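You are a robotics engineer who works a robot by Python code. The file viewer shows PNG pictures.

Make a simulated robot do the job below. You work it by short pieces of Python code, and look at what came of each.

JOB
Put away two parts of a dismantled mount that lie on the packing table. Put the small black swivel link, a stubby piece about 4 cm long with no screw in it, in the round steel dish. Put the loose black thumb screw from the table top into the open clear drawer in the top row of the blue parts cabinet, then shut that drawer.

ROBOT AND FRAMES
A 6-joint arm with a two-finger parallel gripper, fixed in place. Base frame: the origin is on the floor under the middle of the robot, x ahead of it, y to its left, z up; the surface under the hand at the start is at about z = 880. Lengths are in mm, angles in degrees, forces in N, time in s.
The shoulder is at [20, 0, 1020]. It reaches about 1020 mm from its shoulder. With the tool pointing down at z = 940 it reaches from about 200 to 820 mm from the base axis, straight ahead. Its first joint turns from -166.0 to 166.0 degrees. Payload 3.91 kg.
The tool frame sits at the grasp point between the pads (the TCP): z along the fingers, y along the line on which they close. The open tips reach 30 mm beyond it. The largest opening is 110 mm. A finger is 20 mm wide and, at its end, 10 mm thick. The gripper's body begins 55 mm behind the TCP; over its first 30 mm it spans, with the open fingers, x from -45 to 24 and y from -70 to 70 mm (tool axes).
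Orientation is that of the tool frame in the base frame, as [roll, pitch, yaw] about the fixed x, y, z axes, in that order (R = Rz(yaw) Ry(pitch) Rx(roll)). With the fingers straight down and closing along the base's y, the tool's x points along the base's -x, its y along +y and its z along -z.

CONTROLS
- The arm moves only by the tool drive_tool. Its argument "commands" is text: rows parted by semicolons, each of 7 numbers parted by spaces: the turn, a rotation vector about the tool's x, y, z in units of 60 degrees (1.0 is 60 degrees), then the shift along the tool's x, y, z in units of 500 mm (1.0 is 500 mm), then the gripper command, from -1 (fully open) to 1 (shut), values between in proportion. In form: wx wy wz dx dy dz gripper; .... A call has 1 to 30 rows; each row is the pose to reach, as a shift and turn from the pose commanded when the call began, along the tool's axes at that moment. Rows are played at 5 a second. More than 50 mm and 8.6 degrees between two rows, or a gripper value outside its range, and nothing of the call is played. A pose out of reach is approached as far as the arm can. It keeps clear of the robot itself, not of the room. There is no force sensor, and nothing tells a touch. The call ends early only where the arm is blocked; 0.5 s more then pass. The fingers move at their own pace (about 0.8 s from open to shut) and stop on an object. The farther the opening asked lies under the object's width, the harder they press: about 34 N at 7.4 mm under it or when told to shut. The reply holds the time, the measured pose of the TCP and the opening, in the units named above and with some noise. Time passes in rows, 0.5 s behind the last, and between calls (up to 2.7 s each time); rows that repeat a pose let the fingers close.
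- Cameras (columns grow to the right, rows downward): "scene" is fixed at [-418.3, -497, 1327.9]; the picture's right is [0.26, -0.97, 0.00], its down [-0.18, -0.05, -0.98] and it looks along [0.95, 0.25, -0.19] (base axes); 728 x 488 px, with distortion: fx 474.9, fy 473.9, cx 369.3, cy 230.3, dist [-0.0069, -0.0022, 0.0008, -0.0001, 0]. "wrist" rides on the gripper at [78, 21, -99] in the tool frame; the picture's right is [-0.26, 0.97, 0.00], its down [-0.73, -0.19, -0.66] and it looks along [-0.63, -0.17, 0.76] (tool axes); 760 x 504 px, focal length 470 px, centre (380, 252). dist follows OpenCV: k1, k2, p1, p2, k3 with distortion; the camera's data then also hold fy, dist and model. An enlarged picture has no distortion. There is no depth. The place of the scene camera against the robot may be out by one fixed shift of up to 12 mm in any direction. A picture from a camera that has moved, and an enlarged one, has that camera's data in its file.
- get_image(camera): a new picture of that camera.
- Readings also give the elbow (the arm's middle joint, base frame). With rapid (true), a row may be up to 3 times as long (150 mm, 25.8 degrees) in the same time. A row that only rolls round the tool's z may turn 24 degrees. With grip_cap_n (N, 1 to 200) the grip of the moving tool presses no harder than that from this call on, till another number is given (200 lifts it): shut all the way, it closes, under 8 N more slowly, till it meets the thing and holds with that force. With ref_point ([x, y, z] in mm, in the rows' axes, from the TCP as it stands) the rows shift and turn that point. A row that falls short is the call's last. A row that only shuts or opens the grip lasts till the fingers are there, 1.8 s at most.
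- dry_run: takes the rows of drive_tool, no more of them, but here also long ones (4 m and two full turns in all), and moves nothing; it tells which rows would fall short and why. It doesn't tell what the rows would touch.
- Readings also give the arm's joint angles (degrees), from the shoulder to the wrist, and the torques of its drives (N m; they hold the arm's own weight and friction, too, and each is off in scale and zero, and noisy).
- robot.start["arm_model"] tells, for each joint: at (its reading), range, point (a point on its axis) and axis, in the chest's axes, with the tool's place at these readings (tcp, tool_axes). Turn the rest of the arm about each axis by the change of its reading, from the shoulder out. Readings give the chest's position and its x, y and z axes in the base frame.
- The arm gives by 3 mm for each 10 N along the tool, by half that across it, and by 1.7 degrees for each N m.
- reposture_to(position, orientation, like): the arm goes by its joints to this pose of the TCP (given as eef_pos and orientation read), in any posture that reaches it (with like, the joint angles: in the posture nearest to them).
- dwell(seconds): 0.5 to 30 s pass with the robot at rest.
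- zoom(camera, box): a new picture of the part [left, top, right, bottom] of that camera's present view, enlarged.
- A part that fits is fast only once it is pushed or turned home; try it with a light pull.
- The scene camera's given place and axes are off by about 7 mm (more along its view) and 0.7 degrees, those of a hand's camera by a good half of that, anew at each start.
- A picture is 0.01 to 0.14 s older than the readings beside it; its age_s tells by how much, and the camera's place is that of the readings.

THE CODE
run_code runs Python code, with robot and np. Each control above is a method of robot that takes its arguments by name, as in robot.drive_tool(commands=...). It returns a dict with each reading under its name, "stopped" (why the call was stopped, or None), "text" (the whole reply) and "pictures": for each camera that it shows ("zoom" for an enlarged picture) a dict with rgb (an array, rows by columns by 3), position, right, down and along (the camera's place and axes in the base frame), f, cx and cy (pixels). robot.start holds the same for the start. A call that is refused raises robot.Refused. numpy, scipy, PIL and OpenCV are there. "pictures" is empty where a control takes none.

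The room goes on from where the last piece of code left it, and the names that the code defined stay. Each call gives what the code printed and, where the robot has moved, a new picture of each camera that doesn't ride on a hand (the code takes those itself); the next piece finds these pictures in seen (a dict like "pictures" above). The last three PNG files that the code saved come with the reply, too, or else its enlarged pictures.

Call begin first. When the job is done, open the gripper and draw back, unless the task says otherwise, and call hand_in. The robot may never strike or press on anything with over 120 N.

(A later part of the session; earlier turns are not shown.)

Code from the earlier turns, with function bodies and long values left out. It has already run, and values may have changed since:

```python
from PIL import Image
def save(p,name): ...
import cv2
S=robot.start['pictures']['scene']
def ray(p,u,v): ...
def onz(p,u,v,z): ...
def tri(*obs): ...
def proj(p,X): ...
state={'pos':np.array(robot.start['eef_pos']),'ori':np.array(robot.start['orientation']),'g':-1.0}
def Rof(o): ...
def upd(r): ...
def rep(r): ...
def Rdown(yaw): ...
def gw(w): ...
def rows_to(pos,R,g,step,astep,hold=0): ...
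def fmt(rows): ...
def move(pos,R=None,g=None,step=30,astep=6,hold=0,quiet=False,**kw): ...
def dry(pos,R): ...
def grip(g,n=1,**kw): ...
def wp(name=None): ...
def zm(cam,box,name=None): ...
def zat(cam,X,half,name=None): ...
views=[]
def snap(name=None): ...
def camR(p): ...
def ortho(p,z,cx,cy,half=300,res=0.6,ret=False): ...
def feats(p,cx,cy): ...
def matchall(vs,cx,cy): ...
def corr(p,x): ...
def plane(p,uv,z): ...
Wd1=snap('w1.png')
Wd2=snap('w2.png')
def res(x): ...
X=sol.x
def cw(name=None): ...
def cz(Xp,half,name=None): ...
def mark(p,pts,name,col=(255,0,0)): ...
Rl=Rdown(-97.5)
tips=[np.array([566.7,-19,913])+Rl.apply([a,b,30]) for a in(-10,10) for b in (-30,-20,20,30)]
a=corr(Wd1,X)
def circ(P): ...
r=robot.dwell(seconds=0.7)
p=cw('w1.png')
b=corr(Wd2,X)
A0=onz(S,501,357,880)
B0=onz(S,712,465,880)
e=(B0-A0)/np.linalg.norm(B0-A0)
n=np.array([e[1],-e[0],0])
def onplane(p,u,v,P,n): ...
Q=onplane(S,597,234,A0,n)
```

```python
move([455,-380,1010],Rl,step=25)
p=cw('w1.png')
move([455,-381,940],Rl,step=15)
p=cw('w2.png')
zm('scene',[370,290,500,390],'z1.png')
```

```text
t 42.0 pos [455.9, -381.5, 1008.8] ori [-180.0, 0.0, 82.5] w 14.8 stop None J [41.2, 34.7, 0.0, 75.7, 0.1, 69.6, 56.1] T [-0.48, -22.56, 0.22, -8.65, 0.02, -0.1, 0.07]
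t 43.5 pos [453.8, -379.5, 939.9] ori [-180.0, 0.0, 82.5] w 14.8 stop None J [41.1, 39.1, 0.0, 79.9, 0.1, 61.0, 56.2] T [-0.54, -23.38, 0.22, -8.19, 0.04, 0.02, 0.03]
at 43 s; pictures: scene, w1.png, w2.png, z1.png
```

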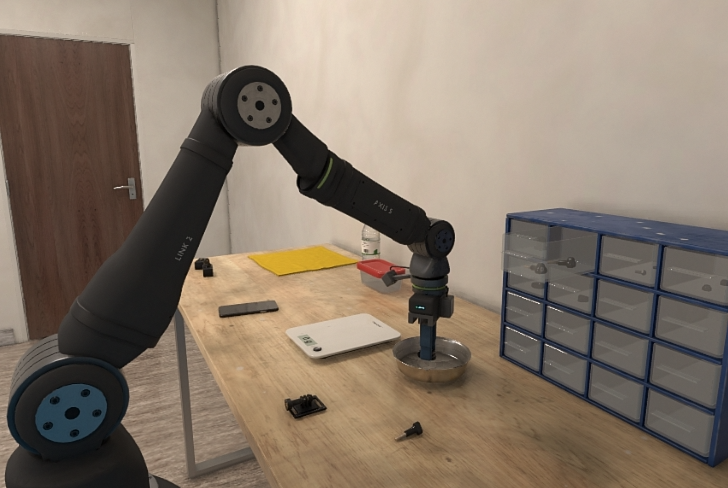

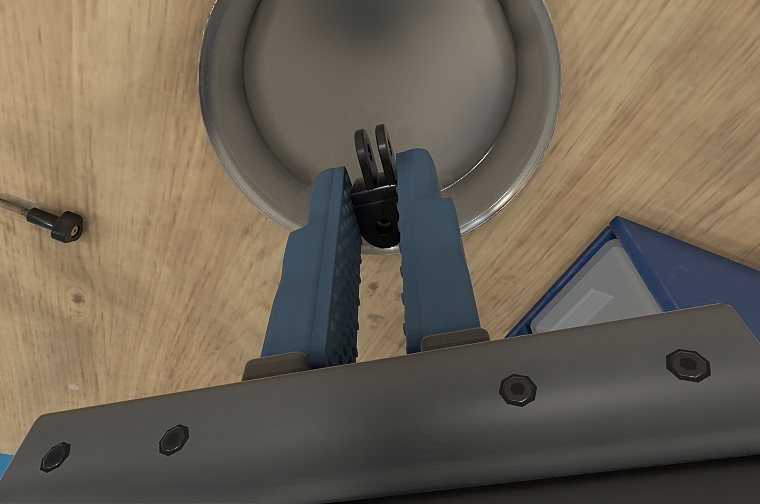

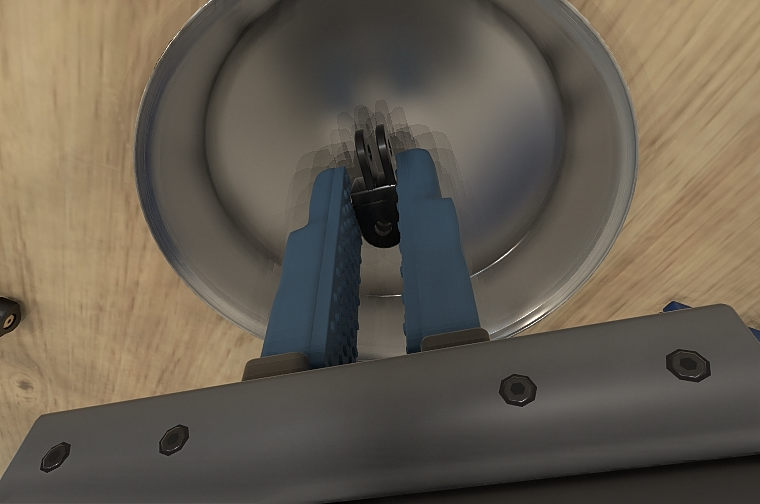

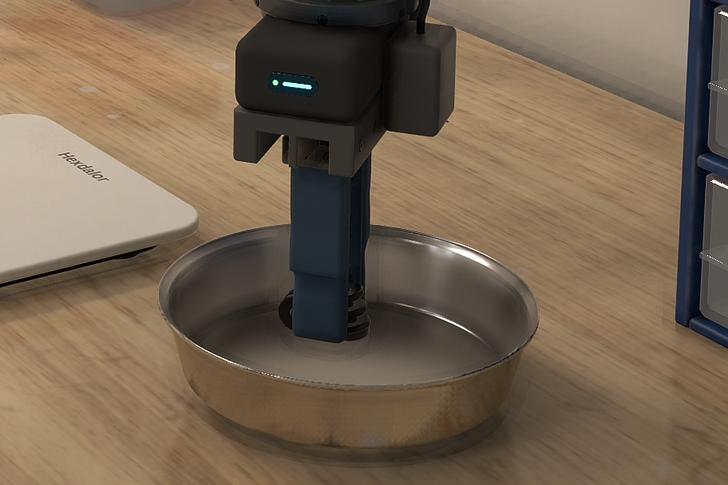

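```python
a=corr(views[-2],X);b=corr(views[-1],X);c=corr(Wd2,X)
for z in (880,885,890,895):
    print(z,circ([onz(a,u,v,z) for u,v in[(243,65),(517,70),(470,172),(278,160)]]),circ([onz(b,u,v,z) for u,v in[(205,140),(567,140),(490,266),(385,296)]]),circ([onz(c,u,v,z) for u,v in[(311,145),(474,140),(392,214),(440,198)]]))
move([455,-382,925],Rl,step=6)
p=cw('w2.png')
```

```text
880 (array([ 452.44, -393.31]), np.float64(67.17853836127907)) (array([ 452.48, -393.58]), np.float64(68.73265747769806)) (array([ 455.34, -392.96]), np.float64(64.91700617421347))
885 (array([ 453.22, -391.41]), np.float64(65.71096014042398)) (array([ 453.58, -390.74]), np.float64(66.5750006007262)) (array([ 454.52, -390.36]), np.float64(63.96054962742419))
890 (array([ 454.01, -389.52]), np.float64(64.24338191956743)) (array([ 454.67, -387.89]), np.float64(64.41734372375821)) (array([ 453.69, -387.77]), np.float64(63.00409308063309))
895 (array([ 454.79, -387.62]), np.float64(62.775803698716956)) (array([ 455.76, -385.04]), np.float64(62.259686846783964)) (array([ 452.87, -385.17]), np.float64(62.04763653383984))
t 44.4 pos [453.5, -381.9, 929.2] ori [-180.0, -0.1, 82.5] w 14.8 stop None J [41.3, 40.1, 0.0, 80.0, 0.2, 60.0, 56.0] T [1.44, -19.23, 0.05, -7.05, -0.2, -0.82, -0.01]
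at 44 s; pictures: scene, w2.png
```

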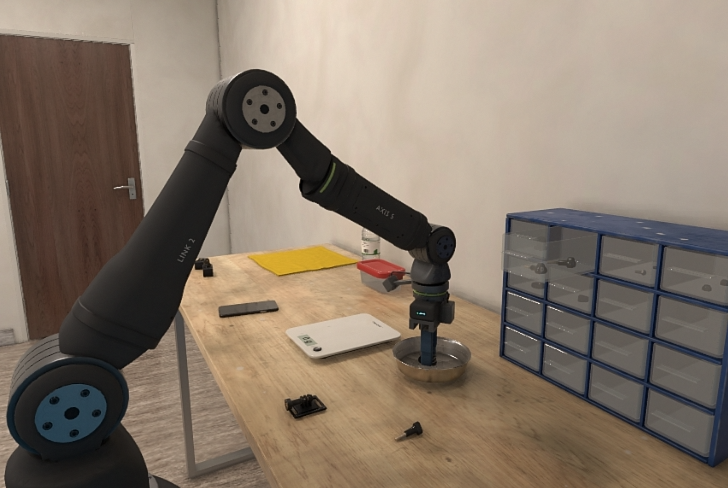

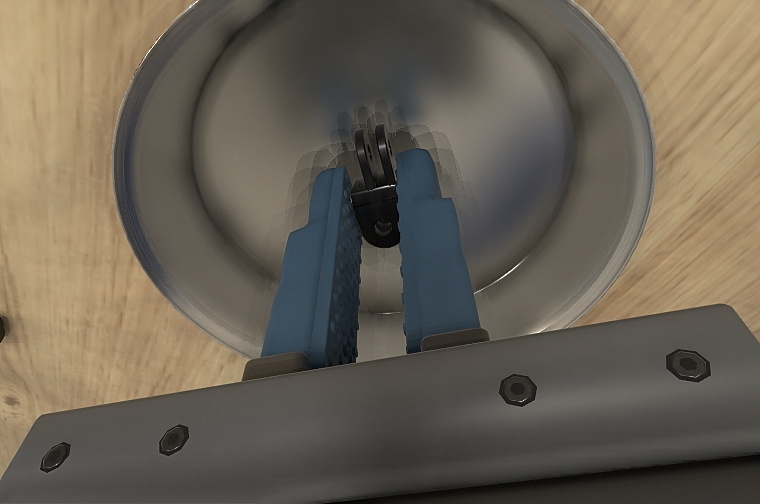

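```python
def rel(d,**kw): return move(state['pos']+np.array(d,float),Rof(state['ori']),**kw)
rel([0,0,4.5])
grip(gw(24),n=1)
grip(gw(45),n=1)
p=cw('w1.png')
move([454,-382,1040],Rl,step=15)
move([430,-320,1080],Rl)
p=cw('w2.png')
```

```text
t 45.0 pos [455.3, -380.8, 929.2] ori [-180.0, 0.0, 82.5] w 14.8 stop None J [41.2, 40.1, 0.0, 79.9, 0.0, 60.1, 56.2] T [-0.1, -23.76, -0.12, -7.76, 0.1, -0.11, 0.03]
t 45.8 pos [455.4, -380.7, 929.1] ori [-180.0, 0.0, 82.5] w 23.9 stop None J [41.2, 40.1, 0.0, 79.9, 0.0, 60.1, 56.2] T [0.22, -23.98, 0.26, -7.9, 0.11, 0.0, 0.07]
t 46.6 pos [455.4, -380.8, 929.1] ori [-180.0, 0.0, 82.5] w 44.9 stop None J [41.2, 40.1, 0.0, 79.9, 0.0, 60.1, 56.2] T [-0.14, -23.63, -0.02, -7.92, 0.05, 0.03, 0.08]
t 48.6 pos [453.9, -382.8, 1040.0] ori [-180.0, 0.1, 82.5] w 44.9 stop None J [41.4, 32.9, 0.0, 73.8, 0.0, 73.3, 55.9] T [0.33, -21.56, 0.11, -9.37, 0.07, 0.06, 0.07]
t 49.7 pos [428.5, -320.7, 1077.5] ori [-180.0, 0.1, 82.5] w 44.9 stop None J [38.0, 23.7, 0.0, 81.4, 0.0, 74.9, 59.4] T [-0.06, -17.88, 0.19, -9.58, 0.16, 0.02, 0.05]
at 50 s; pictures: scene, w1.png, w2.png
```

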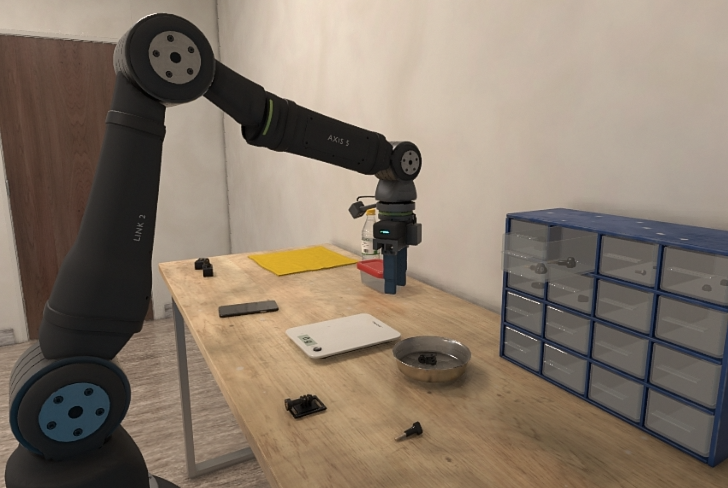

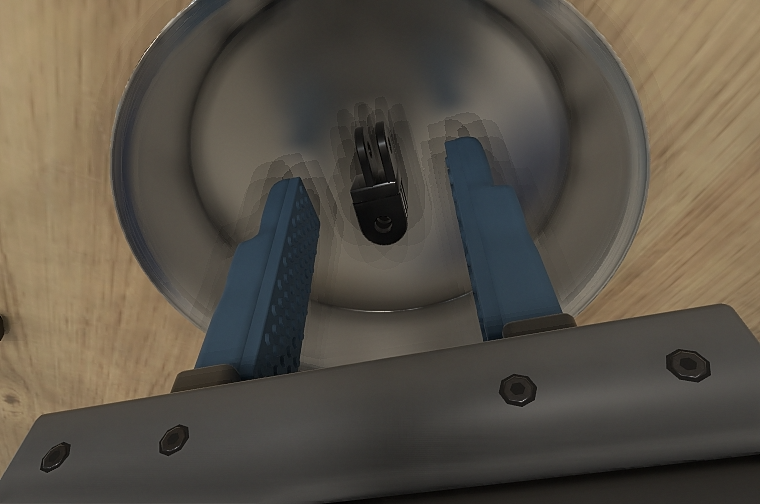

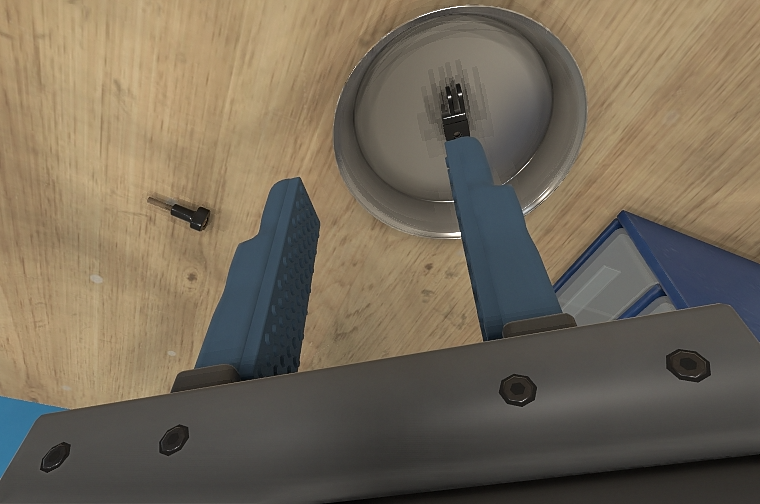

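```python
move([380,-330,1290],Rdown(-44),g=-1)
move([325,-500,1290],Rdown(-44))
D1=cw('w1.png')
move([290,-560,1270],Rdown(-10))
D2=cw('w2.png')
move([385,-465,1270],Rdown(-70))
D3=cw('w3.png')
```

```text
t 51.9 pos [377.9, -330.3, 1291.7] ori [179.4, -0.3, 136.2] w 110.0 stop None J [43.0, 16.9, 0.0, 59.3, 0.6, 104.1, 1.0] T [0.14, -15.41, 0.02, -9.75, -0.01, 0.13, 0.06]
t 53.5 pos [327.5, -500.3, 1292.3] ori [-179.9, 0.1, 136.2] w 110.0 stop None J [58.4, 32.4, 0.0, 38.0, -0.1, 109.5, -14.5] T [0.81, -22.06, 0.2, -9.97, -0.04, 0.1, -0.02]
t 55.2 pos [291.1, -561.2, 1269.1] ori [-180.0, -0.3, 169.7] w 110.0 stop None J [64.2, 38.1, 0.0, 32.4, -0.3, 109.6, -54.0] T [0.81, -25.2, 0.13, -9.41, -0.07, 0.01, 0.04]
t 57.6 pos [384.2, -463.0, 1270.9] ori [-179.9, 0.4, 110.1] w 110.0 stop None J [51.8, 31.9, 0.0, 41.8, -0.2, 106.1, 18.0] T [0.51, -22.1, -0.11, -9.33, 0.15, -0.05, -0.05]
at 58 s; pictures: scene, w1.png, w2.png, w3.png
```

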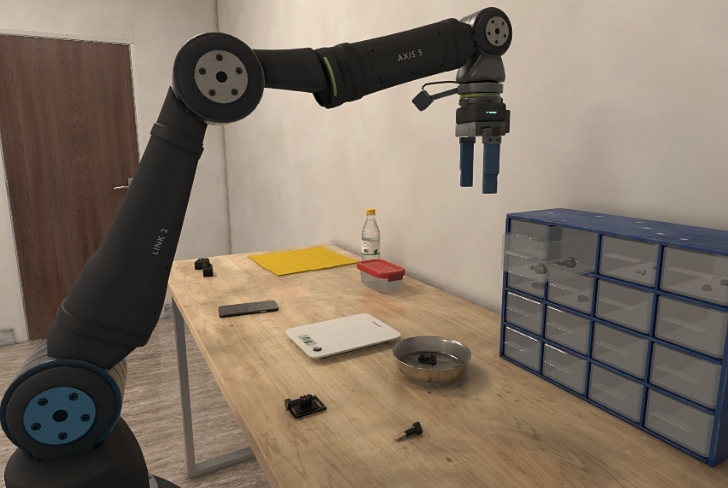

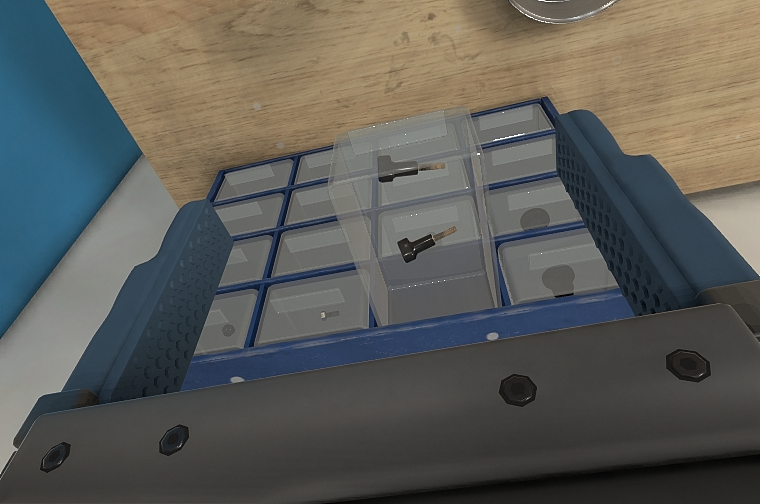

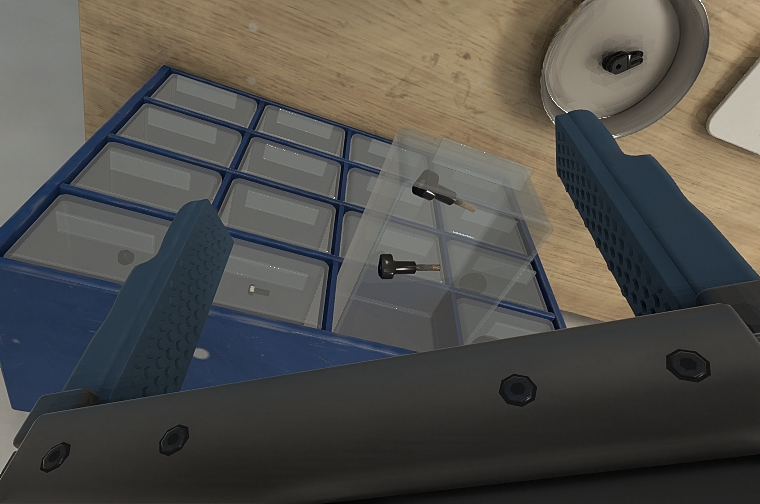

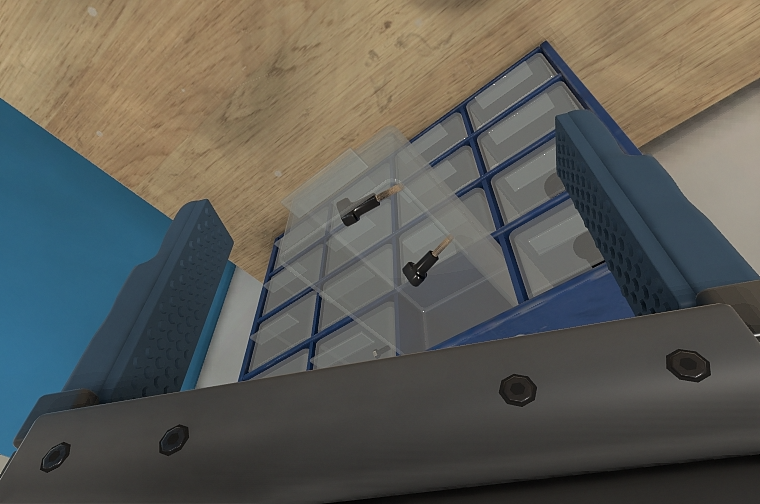

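```python
def crop(p,box,k,name):
    im=p['rgb'][box[1]:box[3],box[0]:box[2]]; im=cv2.resize(im,None,fx=k,fy=k,interpolation=cv2.INTER_CUBIC)
    im=np.clip((im.astype('f4')-50)*2.0,0,255).astype('u1')
    for x in range((box[0]//20+1)*20,box[2],20):
        xx=int((x-box[0]+.5)*k); cv2.line(im,(xx,0),(xx,8),(255,0,0),1); cv2.putText(im,str(x),(xx-12,20),0,0.4,(255,0,0),1)
    for y in range((box[1]//20+1)*20,box[3],20):
        yy=int((y-box[1]+.5)*k); cv2.line(im,(0,yy),(8,yy),(255,0,0),1); cv2.putText(im,str(y),(10,yy+4),0,0.4,(255,0,0),1)
    Image.fromarray(im).save(name)
crop(D1,[300,90,560,360],3,'c1.png');crop(D2,[310,110,570,380],3,'c2.png');crop(D3,[260,110,560,380],3,'c3.png')
print('screwA head',tri((D1,385,168),(D2,425,184),(D3,346,211)),'tip',tri((D1,444,165),(D2,476,209),(D3,400,188)))
print('screwB head',tri((D1,406,250),(D2,386,266),(D3,412,274)),'tip',tri((D1,455,230),(D2,439,268),(D3,450,239)))
```

```text
screwA head (array([ 370.12, -566.58, 1119.42]), [0.3, 1.0, 0.7]) tip (array([ 402.54, -544.45, 1119.53]), [0.8, 0.3, 0.6])
screwB head (array([ 420.16, -616.84, 1122.42]), [0.8, 0.7, 0.5]) tip (array([ 442.6 , -584.89, 1117.85]), [0.8, 0.4, 0.4])
at 58 s; pictures: c1.png, c2.png, c3.png
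```

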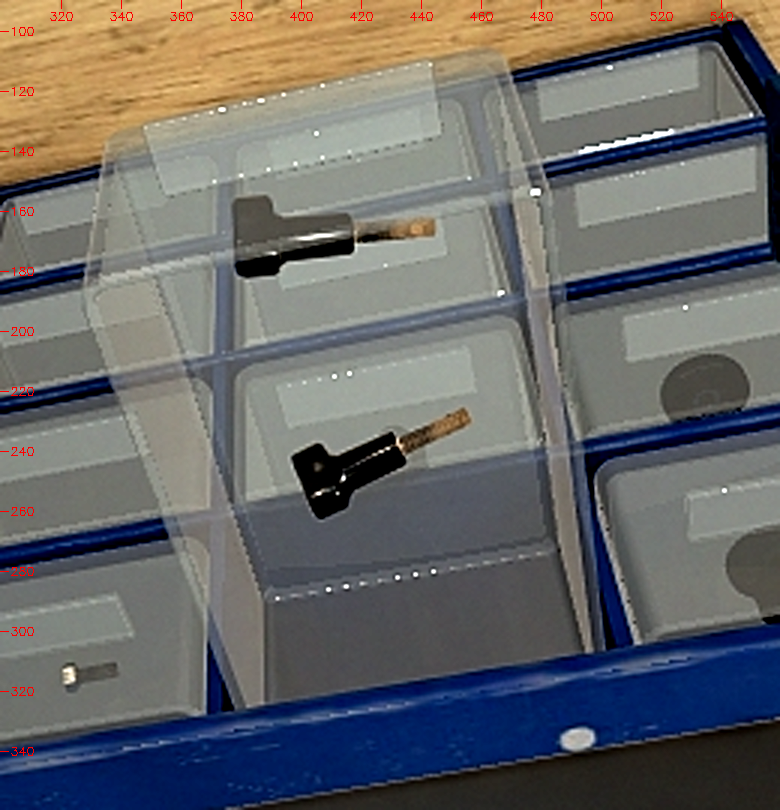

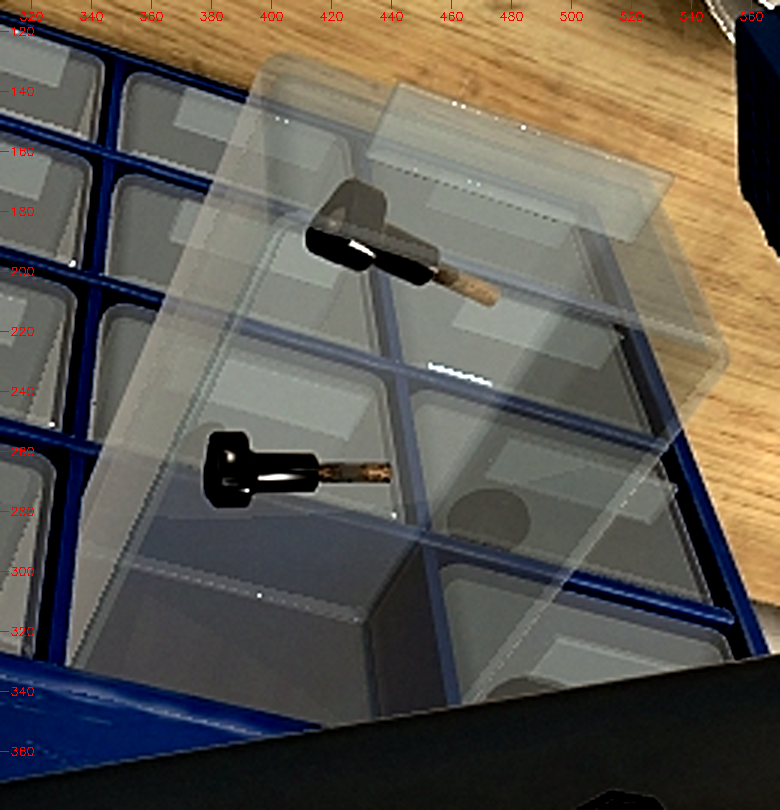

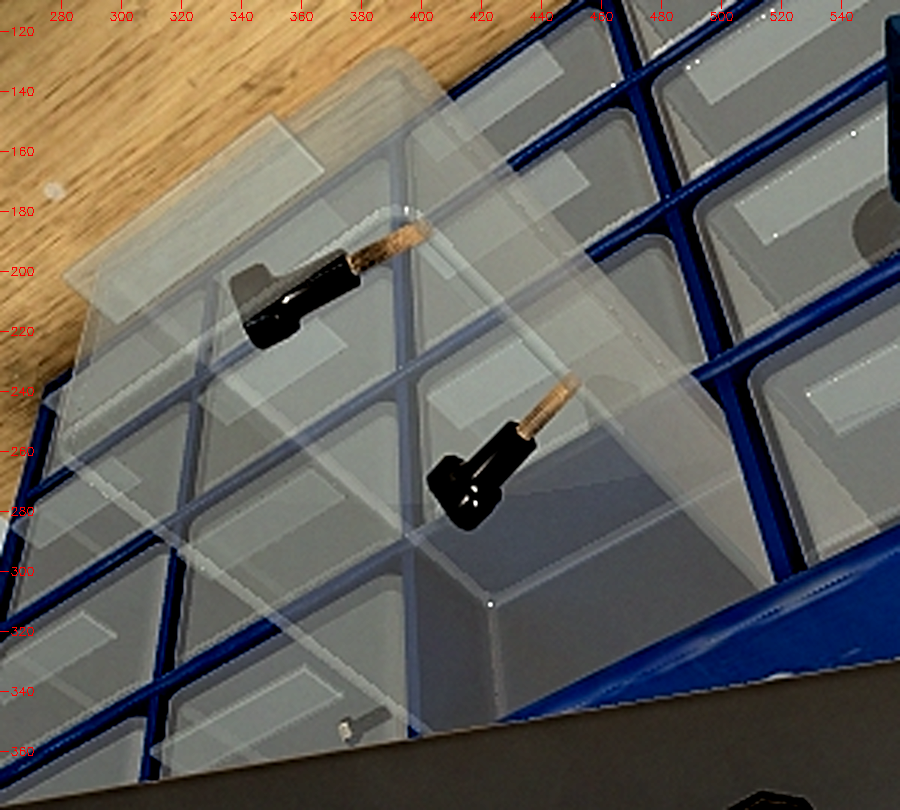

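```python
pts={'TFL':[(D1,327,186),(D2,404,180),(D3,277,259)],'TFR':[(D1,481,151),(D2,553,228),(D3,394,176)],
'HoL':[(D1,347.5,131),(D2,442.5,137),(D3,280.5,201)],'HoR':[(D1,444,110),(D2,534,168),(D3,350.5,148)],
'HiL':[(D1,354,155),(D2,432,162),(D3,297,218)],'HiR':[(D1,446,134),(D2,520,191),(D3,367.5,166)],
'BFL':[(D1,335,135),(D2,398,127)],'BFR':[(D1,466,105),(D3,392,124)],
'backL':[(D1,389,289),(D2,350,298),(D3,423,311)],'backR':[(D1,484,273),(D2,432,317)],
'crossR':[(D1,494,240),(D2,450,290),(D3,500,232)],'crossL':[(D1,372,263),(D2,335,259),(D3,397,289)],
'footR':[(D1,547,96),(D3,546,40)],'footL':[(D1,219,171),(D2,165,65),(D3,275,238)],
'sA':[(D1,385,168),(D2,425,184),(D3,346,211)],'sAt':[(D1,444,165),(D2,476,209),(D3,400,188)],
'sB':[(D1,406,250),(D2,386,266),(D3,412,274)],'sBt':[(D1,455,230),(D2,439,268),(D3,450,239)]}
P3={k:tri(*v) for k,v in pts.items()}
E=P3['footR'][0]-P3['footL'][0];E[2]=0;E/=np.linalg.norm(E);N=np.array([-E[1],E[0],0]);print(E,N,np.degrees(np.arctan2(-N[1],-N[0])))
O=(P3['crossR'][0]+P3['crossL'][0])/2;O[2]=0;print(O)
def toC(P): d=np.array(P)-O; return np.array([d@E,d@N,d[2]])
def frC(e,n,z): return O+e*E+n*N+np.array([0,0,z])
for k,(P,er) in P3.items(): print(k,P,toC(P),er)
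print('top edge',[toC(onplane(q,u,v,O,N)) for q,u,v in[(D1,380,326),(D1,500,306),(D2,335,333),(D2,100,282),(D3,425,350),(D3,520,303)]])
```

```text
[0.72 0.7  0.  ] [-0.7   0.72  0.  ] -45.954399034785695
[ 448.93 -622.42    0.  ]
TFL [ 332.74 -567.13 1169.46] [ -45.09  120.52 1169.46] [0.5, 0.5, 0.4]
TFR [ 393.44 -506.4  1168.98] [  40.77  121.98 1168.98] [1.6, 1.5, 0.7]
HoL [ 331.81 -543.97 1144.55] [ -29.65  137.81 1144.55] [0.7, 0.6, 0.4]
HoR [ 370.67 -505.45 1144.92] [  25.07  138.49 1144.92] [0.5, 0.3, 0.3]
HiL [ 341.61 -553.8  1147.3 ] [ -29.44  123.94 1147.3 ] [0.7, 0.7, 0.6]
HiR [ 380.5  -515.88 1145.74] [  24.88  124.15 1145.74] [1.2, 1.0, 0.8]
BFL [ 333.08 -568.36 1108.63] [ -45.69  119.4  1108.63] [0.9, 0.9]
BFR [ 394.24 -508.41 1105.59] [  39.95  119.97 1105.59] [0.3, 0.3]
backL [ 431.65 -652.85 1127.32] [ -33.58   -9.86 1127.32] [4.4, 2.5, 2.7]
backR [ 486.57 -606.99 1120.9 ] [  37.78  -15.08 1120.9 ] [0.7, 0.7]
crossR [ 483.38 -587.83 1101.79] [  48.81    0.91 1101.79] [1.3, 1.1, 0.8]
crossL [ 414.49 -657.01 1100.97] [ -48.81   -0.91 1100.97] [1.7, 1.1, 1.7]
footR [ 556.91 -517.28  871.54] [150.71   0.5  871.54] [0.2, 0.2]
footL [ 272.12 -792.74  886.28] [-245.51    0.5   886.28] [2.0, 1.1, 1.5]
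sA [ 370.12 -566.58 1119.42] [ -17.83   94.93 1119.42] [0.3, 1.0, 0.7]
sAt [ 402.54 -544.45 1119.53] [  20.86   88.3  1119.53] [0.8, 0.3, 0.6]
sB [ 420.16 -616.84 1122.42] [ -16.8    24.01 1122.42] [0.8, 0.7, 0.5]
sBt [ 442.6  -584.89 1117.85] [  21.54   31.38 1117.85] [0.8, 0.4, 0.4]
top edge [array([ -43.15,    0.  , 1171.28]), array([  41.93,    0.  , 1169.31]), array([ -43.08,   -0.  , 1173.31]), array([-183.05,   -0.  , 1177.23]), array([ -26.25,    0.  , 1171.46]), array([  46.59,    0.  , 1169.91])]
at 58 s; pictures: none, as the robot has not moved
```

```python
a=corr(Wd2,X)
h=onz(a,119,86,888);t=onz(a,75,32,883);print(h,t,np.degrees(np.arctan2(*(h-t)[1::-1])))
move([340,-320,1250],Rdown(-44))
move([235,-345,1030],Rdown(-44))
A1=cw('w1.png');ZA=cz((h+t)/2,70,'z1.png')
```

```text
[ 251.62 -393.5   888.  ] [ 223.89 -364.79  883.  ] -45.99783145301895
t 59.3 pos [337.9, -319.7, 1249.3] ori [179.7, 0.0, 136.1] w 110.0 stop None J [45.1, 11.1, 0.0, 72.2, 0.3, 96.8, -1.2] T [0.36, -13.25, -0.17, -9.72, 0.14, 0.0, 0.02]
t 61.6 pos [237.0, -345.8, 1030.2] ori [-179.9, -0.1, 135.7] w 110.0 stop None J [57.8, 12.5, 0.0, 103.4, -0.2, 64.2, -13.3] T [-0.14, -13.04, 0.0, -8.48, -0.03, 0.1, 0.04]
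at 62 s; pictures: scene, w1.png, z1.png
```

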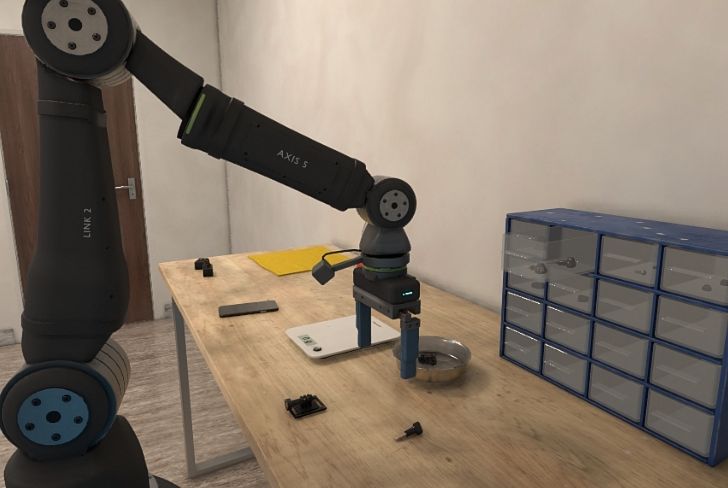

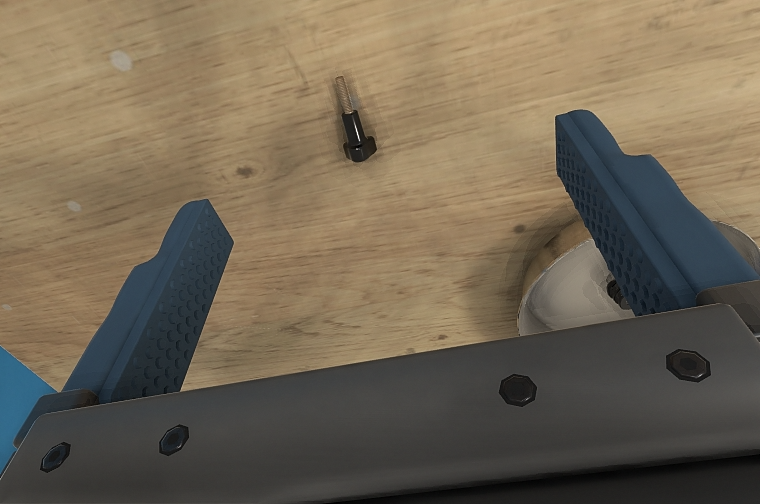

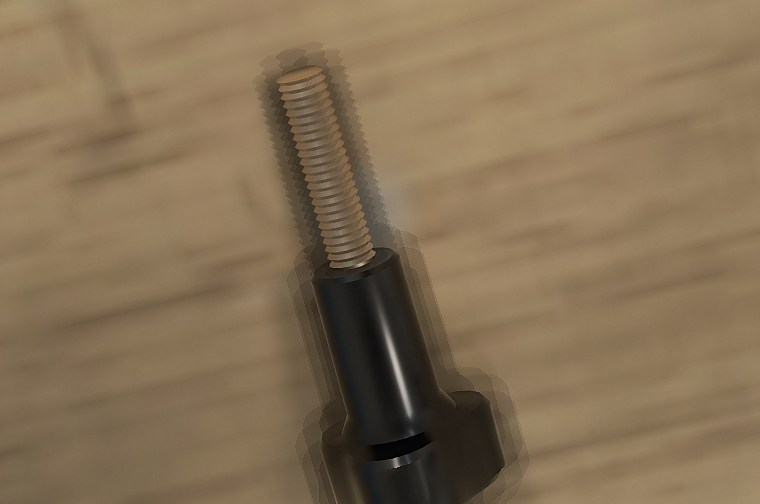

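```python
ZA=corr(zm('wrist',[280,70,430,170],'z1.png'),X)
move([225,-410,1000],Rdown(20))
A2=cw(); ZB=cz([240,-385,885],80,'z2.png')
move([262,-362,1000],Rdown(-110))
A3=cw(); ZC=cz([240,-385,885],80,'z3.png')
```

```text
t 64.2 pos [224.3, -410.2, 1000.4] ori [180.0, 0.0, -159.7] w 110.0 stop None J [63.5, 20.8, 0.0, 97.8, 0.0, 61.3, -83.9] T [0.08, -16.45, 0.12, -7.89, 0.02, 0.05, 0.09]
t 69.0 pos [263.6, -361.4, 1000.2] ori [179.9, 0.4, 69.9] w 110.0 stop None J [56.1, 18.1, 0.0, 101.5, -0.2, 60.2, 54.1] T [-0.23, -15.18, 0.11, -8.1, 0.04, 0.0, 0.06]
at 69 s; pictures: scene, z1.png, z2.png, z3.png
```

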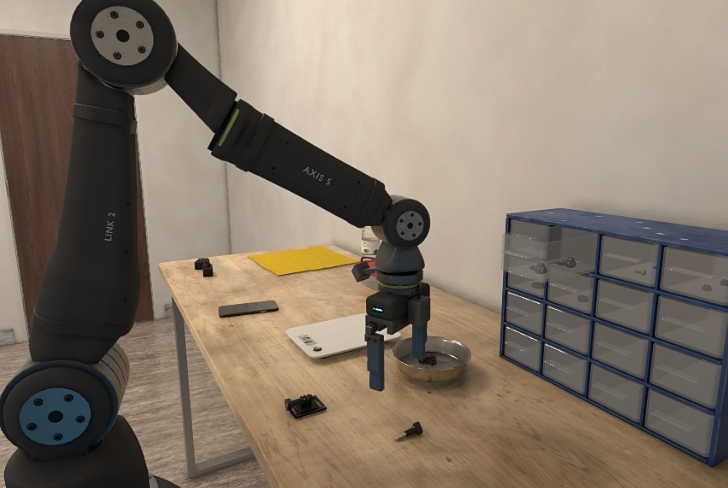

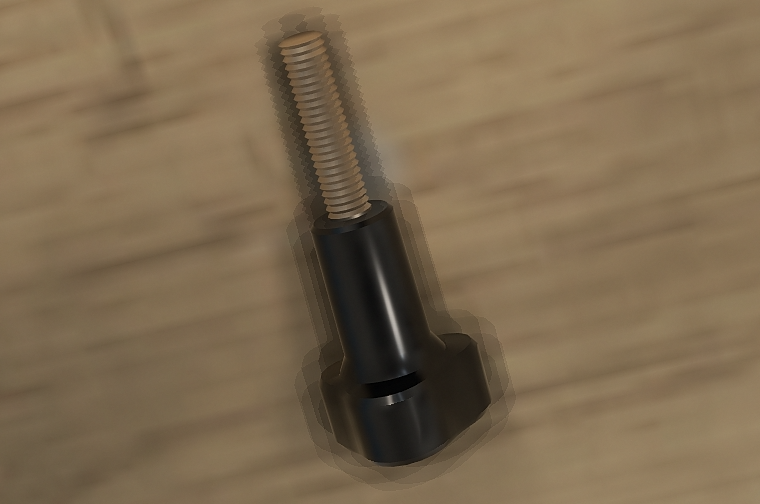

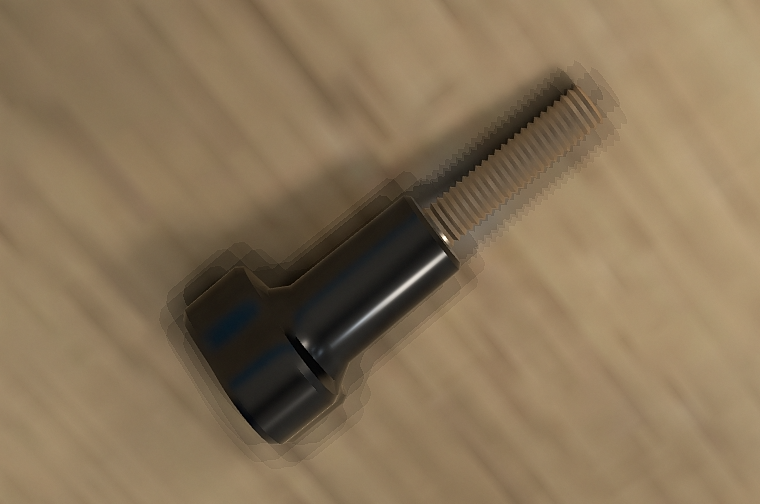

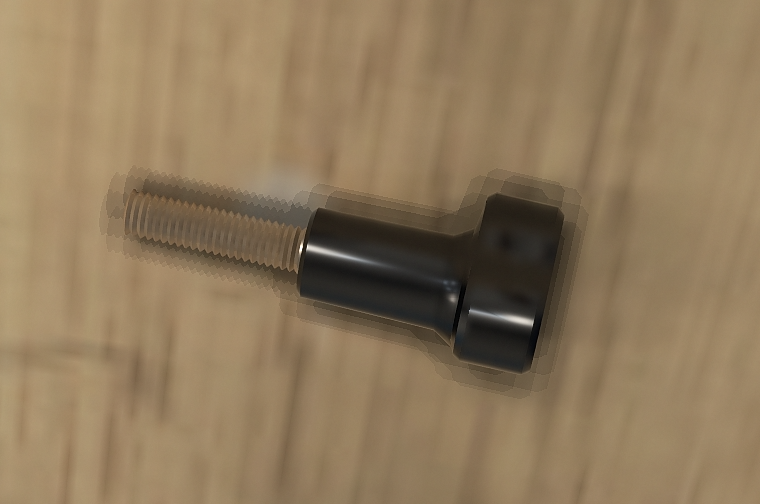

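```python
tip=tri((ZA,301,40),(ZB,588,103),(ZC,129,213));bs=tri((ZA,350,215),(ZB,436,229),(ZC,305,251));kn=tri((ZA,392,365),(ZB,298,334),(ZC,470,280));en=tri((ZB,225,385),(ZC,548,293))
print(tip,bs,kn,en)
ax=kn[0]-tip[0];print(np.degrees(np.arctan2(ax[1],ax[0])),np.linalg.norm(ax),np.linalg.norm(kn[0]-bs[0]))
print('barrel dia',np.linalg.norm(onz(ZC,316,208,886)-onz(ZC,301,294,886)))
yawS=np.degrees(np.arctan2(ax[1],ax[0]));axh=np.array([np.cos(np.radians(yawS)),np.sin(np.radians(yawS)),0])
G=kn[0]-axh*12.5;print(G)
Rs=Rdown(yawS)
move([G[0],G[1],990],Rs,g=gw(34))
move([G[0],G[1],940],Rs,step=15)
p=cw()
tips=[np.array([G[0],G[1],911])+Rs.apply([a,b,30]) for a in(-10,10) for b in (-27,-17,17,27)]
mark(p,tips,'w1.png')
```

```text
(array([ 222.12, -365.88,  882.15]), [0.6, 0.6, 0.2]) (array([ 235.37, -379.02,  884.73]), [0.5, 0.7, 0.2]) (array([ 247.81, -391.55,  885.73]), [0.7, 0.9, 0.2]) (array([ 253.85, -397.87,  885.21]), [0.0, 0.0])
-44.98289843767342 36.49232956586189 17.687014886726725
barrel dia 10.083381613327889
[ 238.97 -382.72  885.73]
t 71.6 pos [237.3, -382.1, 990.0] ori [179.4, 0.0, 135.1] w 38.3 stop None J [60.7, 19.7, 0.0, 101.1, 0.6, 59.4, -16.0] T [-0.29, -15.04, 0.17, -7.55, 0.08, -0.03, 0.04]
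t 72.9 pos [239.5, -384.5, 939.7] ori [179.9, -0.3, 135.0] w 34.3 stop None J [60.3, 24.5, 0.0, 103.6, 0.1, 52.3, -15.5] T [-0.18, -16.97, 0.07, -7.03, 0.12, 0.02, 0.06]
at 73 s; pictures: scene, w1.png
```

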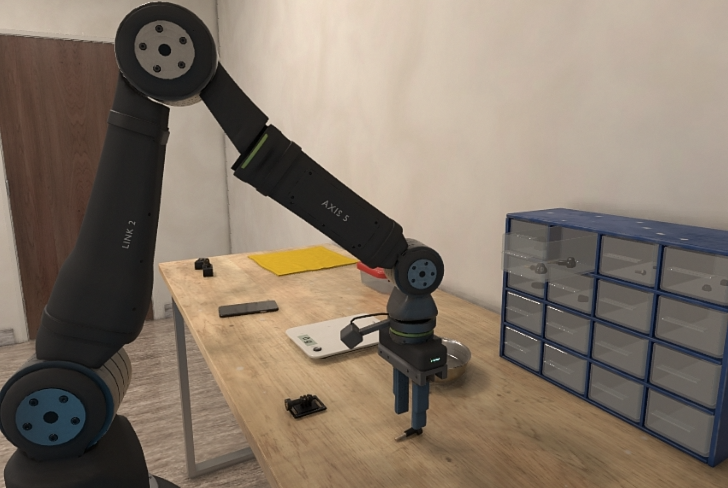

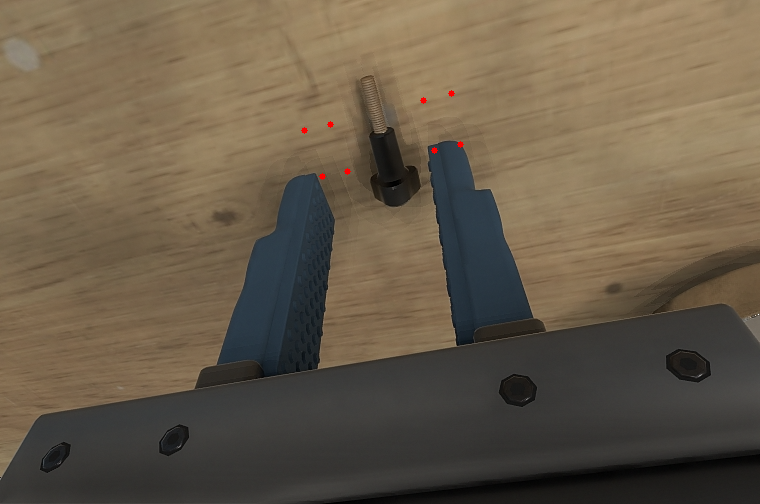

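```python
move([G[0],G[1],920],Rs,step=8,hold=1)
move([G[0],G[1],911.3],Rs,step=4,hold=1)
p=cw('w1.png')
zm('wrist',[270,100,510,260],'z1.png')
zm('scene',[375,400,450,450],'z2.png')
```

```text
t 74.0 pos [238.9, -382.2, 918.7] ori [-180.0, 0.2, 134.5] w 34.3 stop None J [60.2, 26.1, 0.0, 104.9, -0.1, 48.7, -14.8] T [0.23, -16.73, -0.02, -7.15, 0.07, -0.09, 0.04]
t 74.7 pos [237.6, -381.1, 912.6] ori [-179.9, 0.0, 135.1] w 34.3 stop None J [60.2, 26.9, 0.0, 105.3, -0.1, 47.7, -15.3] T [0.16, -17.53, 0.0, -6.31, 0.08, 0.0, -0.03]
at 75 s; pictures: scene, w1.png, z1.png, z2.png
```

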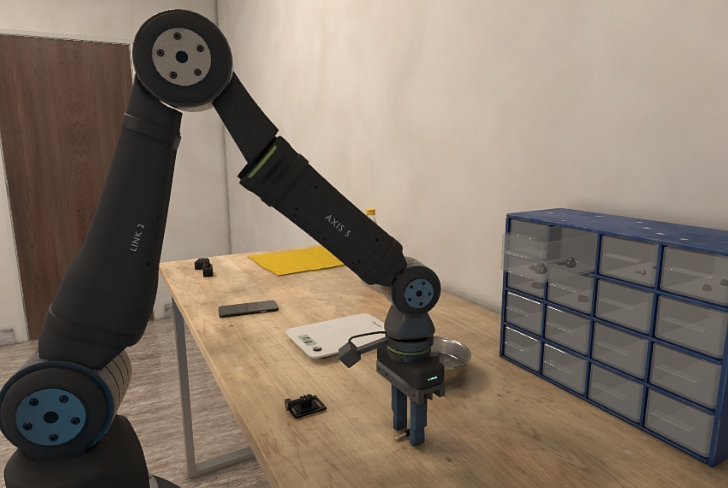

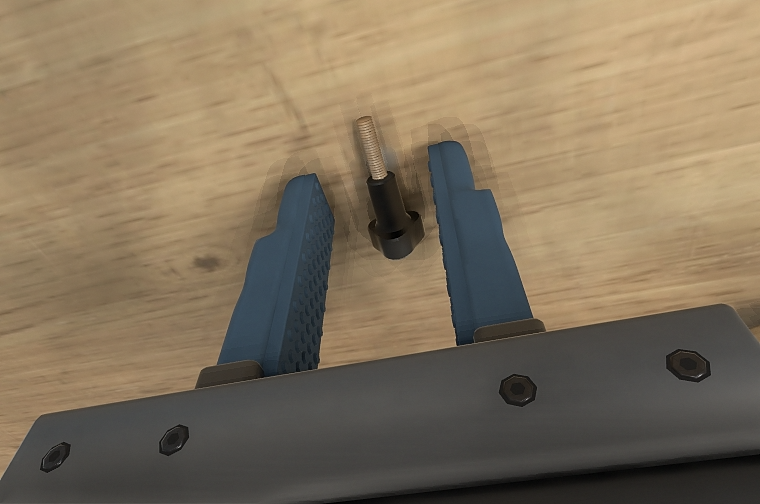

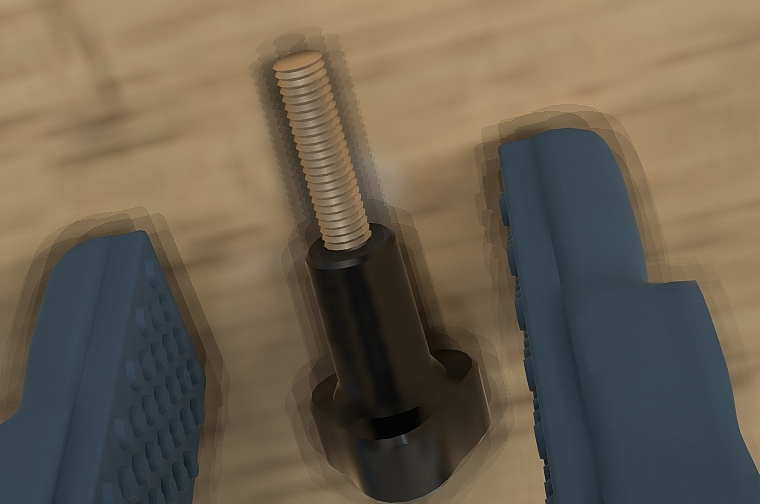

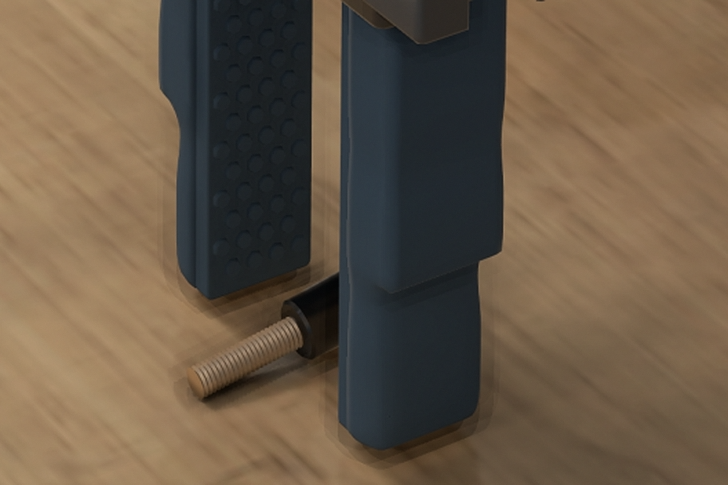

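```python
rel(axh*1.0+np.array([0,0,-1.5]),hold=1)
grip(1,grip_cap_n=22)
r=robot.dwell(seconds=0.6);upd(r);rep(r)
zm('wrist',[270,100,510,260],'z1.png')
zG=state['pos'][2]
rel([0,0,30],step=8)
ZH=corr(zm('wrist',[270,100,510,260],'z2.png'),X)
zm('scene',[370,385,460,445],'z3.png')
```

```text
t 75.2 pos [239.1, -382.5, 911.6] ori [-179.9, 0.1, 135.1] w 34.3 stop None J [60.1, 27.1, 0.0, 105.1, -0.1, 47.6, -15.2] T [-0.31, -17.23, 0.28, -6.55, 0.0, 0.0, 0.02]
t 76.9 pos [239.1, -382.5, 911.5] ori [-180.0, 0.2, 135.6] w 8.8 stop None J [60.1, 27.1, 0.0, 105.1, -0.1, 47.6, -15.7] T [0.3, -17.02, 0.1, -6.63, 0.04, 0.04, 0.08]
t 77.5 pos [239.2, -382.6, 911.6] ori [-180.0, 0.2, 135.6] w 8.8 stop None J [60.1, 27.1, 0.0, 105.1, -0.1, 47.6, -15.7] T [0.02, -17.21, 0.39, -6.64, 0.08, 0.05, 0.05]
t 78.8 pos [239.8, -384.4, 941.5] ori [-180.0, 0.2, 135.6] w 8.8 stop None J [60.2, 24.1, 0.0, 103.8, -0.1, 51.9, -15.7] T [-0.01, -16.47, -0.01, -6.79, 0.03, 0.04, 0.09]
at 79 s; pictures: scene, z1.png, z2.png, z3.png
```

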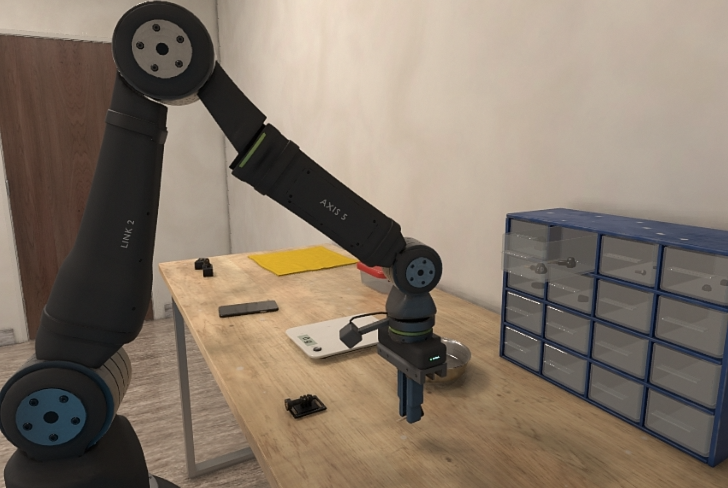

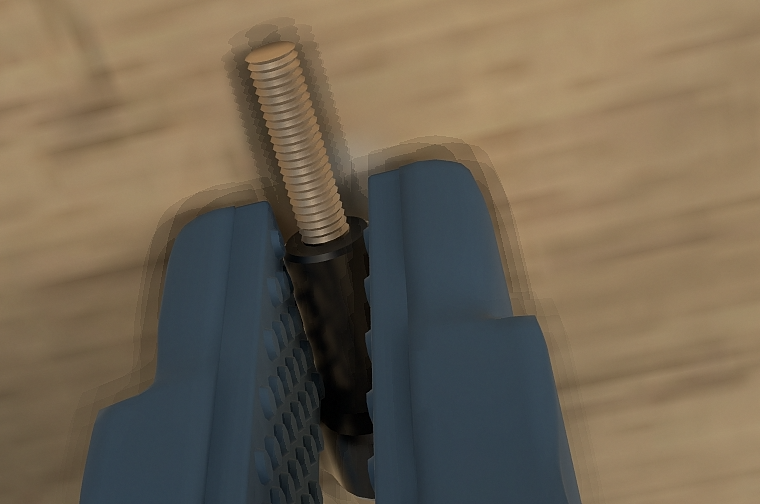

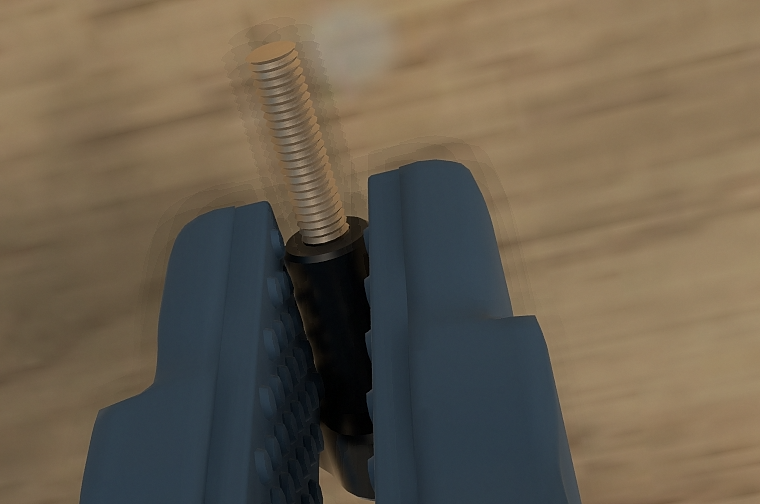

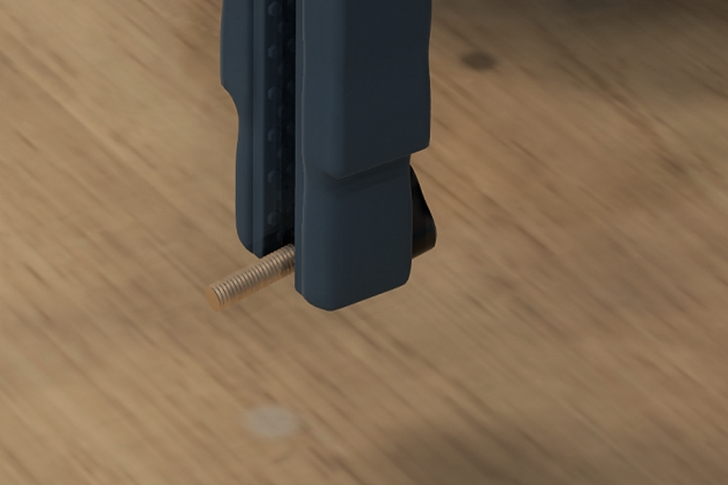

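```python
move([250,-370,1080],Rs,step=25)
Rp=Rdown(44)
move([290,-400,1245],Rp,step=25)
T=frC(0,60,1245)
move(T,Rp,step=25,hold=1)
H1=cw('w1.png')
zm('scene',[470,130,650,310],'z1.png')
```

```text
t 80.5 pos [251.2, -369.3, 1079.2] ori [-179.3, -0.1, 135.0] w 8.8 stop None J [57.7, 12.9, 0.0, 95.0, -0.6, 72.1, -12.6] T [0.51, -13.25, 0.16, -9.12, 0.15, 0.1, 0.0]
t 84.0 pos [289.2, -401.0, 1244.4] ori [180.0, 0.6, -136.1] w 8.8 stop None J [56.4, 15.4, 0.0, 67.8, 0.6, 96.9, -100.1] T [-0.6, -15.22, 0.1, -10.29, 0.0, 0.12, 0.07]
t 86.1 pos [400.4, -571.3, 1243.3] ori [179.8, -0.2, -136.3] w 8.8 stop None J [56.2, 52.1, 0.0, 12.3, -0.2, 115.8, -100.1] T [0.65, -29.17, 0.08, -8.66, 0.09, -0.13, -0.01]
at 86 s; pictures: scene, w1.png, z1.png
```

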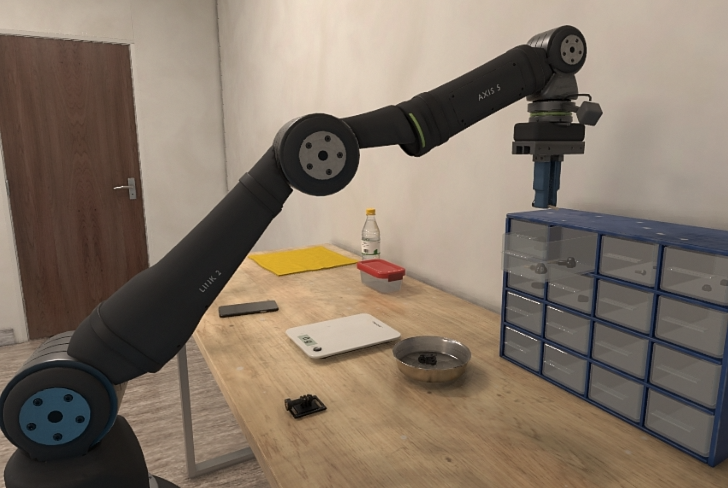

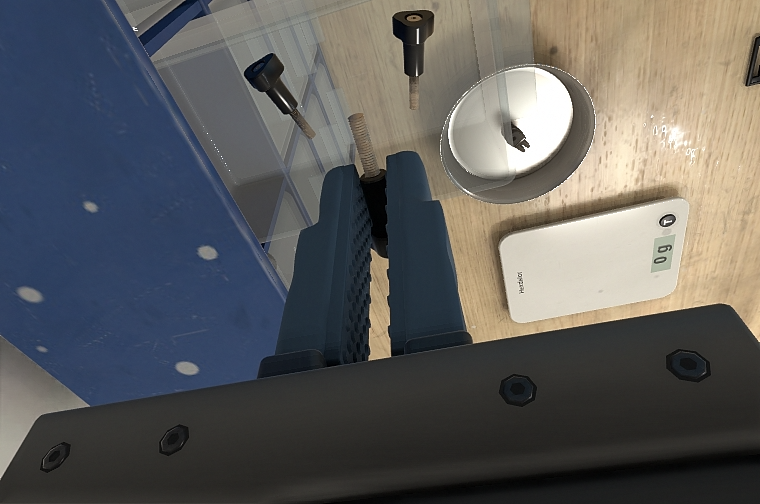

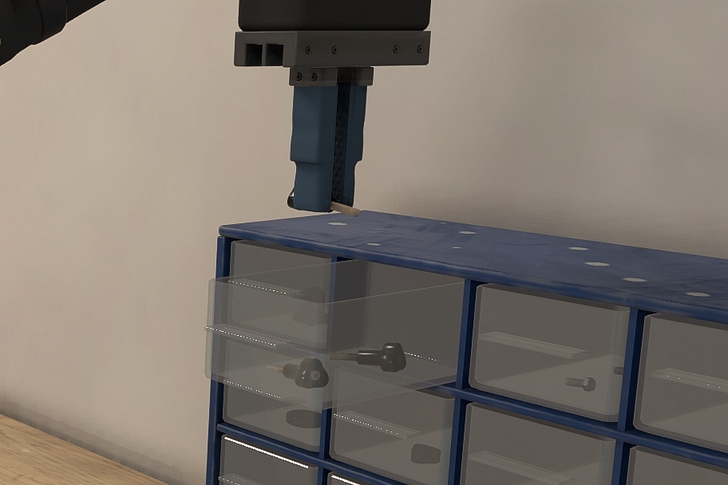

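```python
print(state['last']['text'][:600])
rel([0,0,-25],step=10,hold=1)
move(frC(0,60,1212),Rp,step=8,hold=2)
print(toC(state['pos']))
H2=cw()
tips=[frC(0,60,1147)+Rp.apply([a,b,30]) for a in(-10,10) for b in (-20,20)]+[P3[k][0] for k in('TFL','TFR','sA','sAt','sB','sBt')]
mark(H2,tips,'w1.png')
print('dot',tri((D1,492,336),(H1,207,253)))
```

```text
time_s: 86.1
eef_pos: [400.4, -571.3, 1243.3]
orientation: [179.8, -0.2, -136.3]
width: 8.8
joint angles: [56.2, 52.1, 0.0, 12.3, -0.2, 115.8, -100.1]
joint torques: [0.65, -29.17, 0.08, -8.66, 0.09, -0.13, -0.01]
elbow: [193.6, -261.5, 1301.0]
out of reach, approached as far as the arm can: row 9 (row 9: joint 5 at its end (1 is at the shoulder); short by 13.0 mm and 0.0 degrees)
joints allow a turn about the tool's z of: [270.0, -70.0]
chest position: [-0.4, 0.4, 1019.4]
chest axes: [[1.0, 0.0, 0.0], [0.0, 1.0, -0.0001], [0.0, 0.0001, 1.0]]
t 87.0 pos [400.6, -567.9, 1218.7] ori [179.9, -0.2, -136.3] w 8.8 stop None J [56.1, 49.0, 0.0, 21.4, -0.2, 109.6, -99.9] T [-0.17, -28.85, -0.01, -9.57, 0.02, 0.02, 0.08]
t 87.9 pos [407.2, -580.1, 1212.7] ori [-179.9, 0.3, -135.8] w 8.8 stop None J [56.4, 52.0, 0.0, 17.2, 0.3, 110.7, -100.6] T [-0.36, -29.4, 0.11, -9.46, -0.03, -0.01, 0.08]
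[  -0.58   59.43 1212.7 ]
dot (array([ 484.59, -610.56, 1182.75]), [1.4, 1.4])
at 88 s; pictures: scene, w1.png
```

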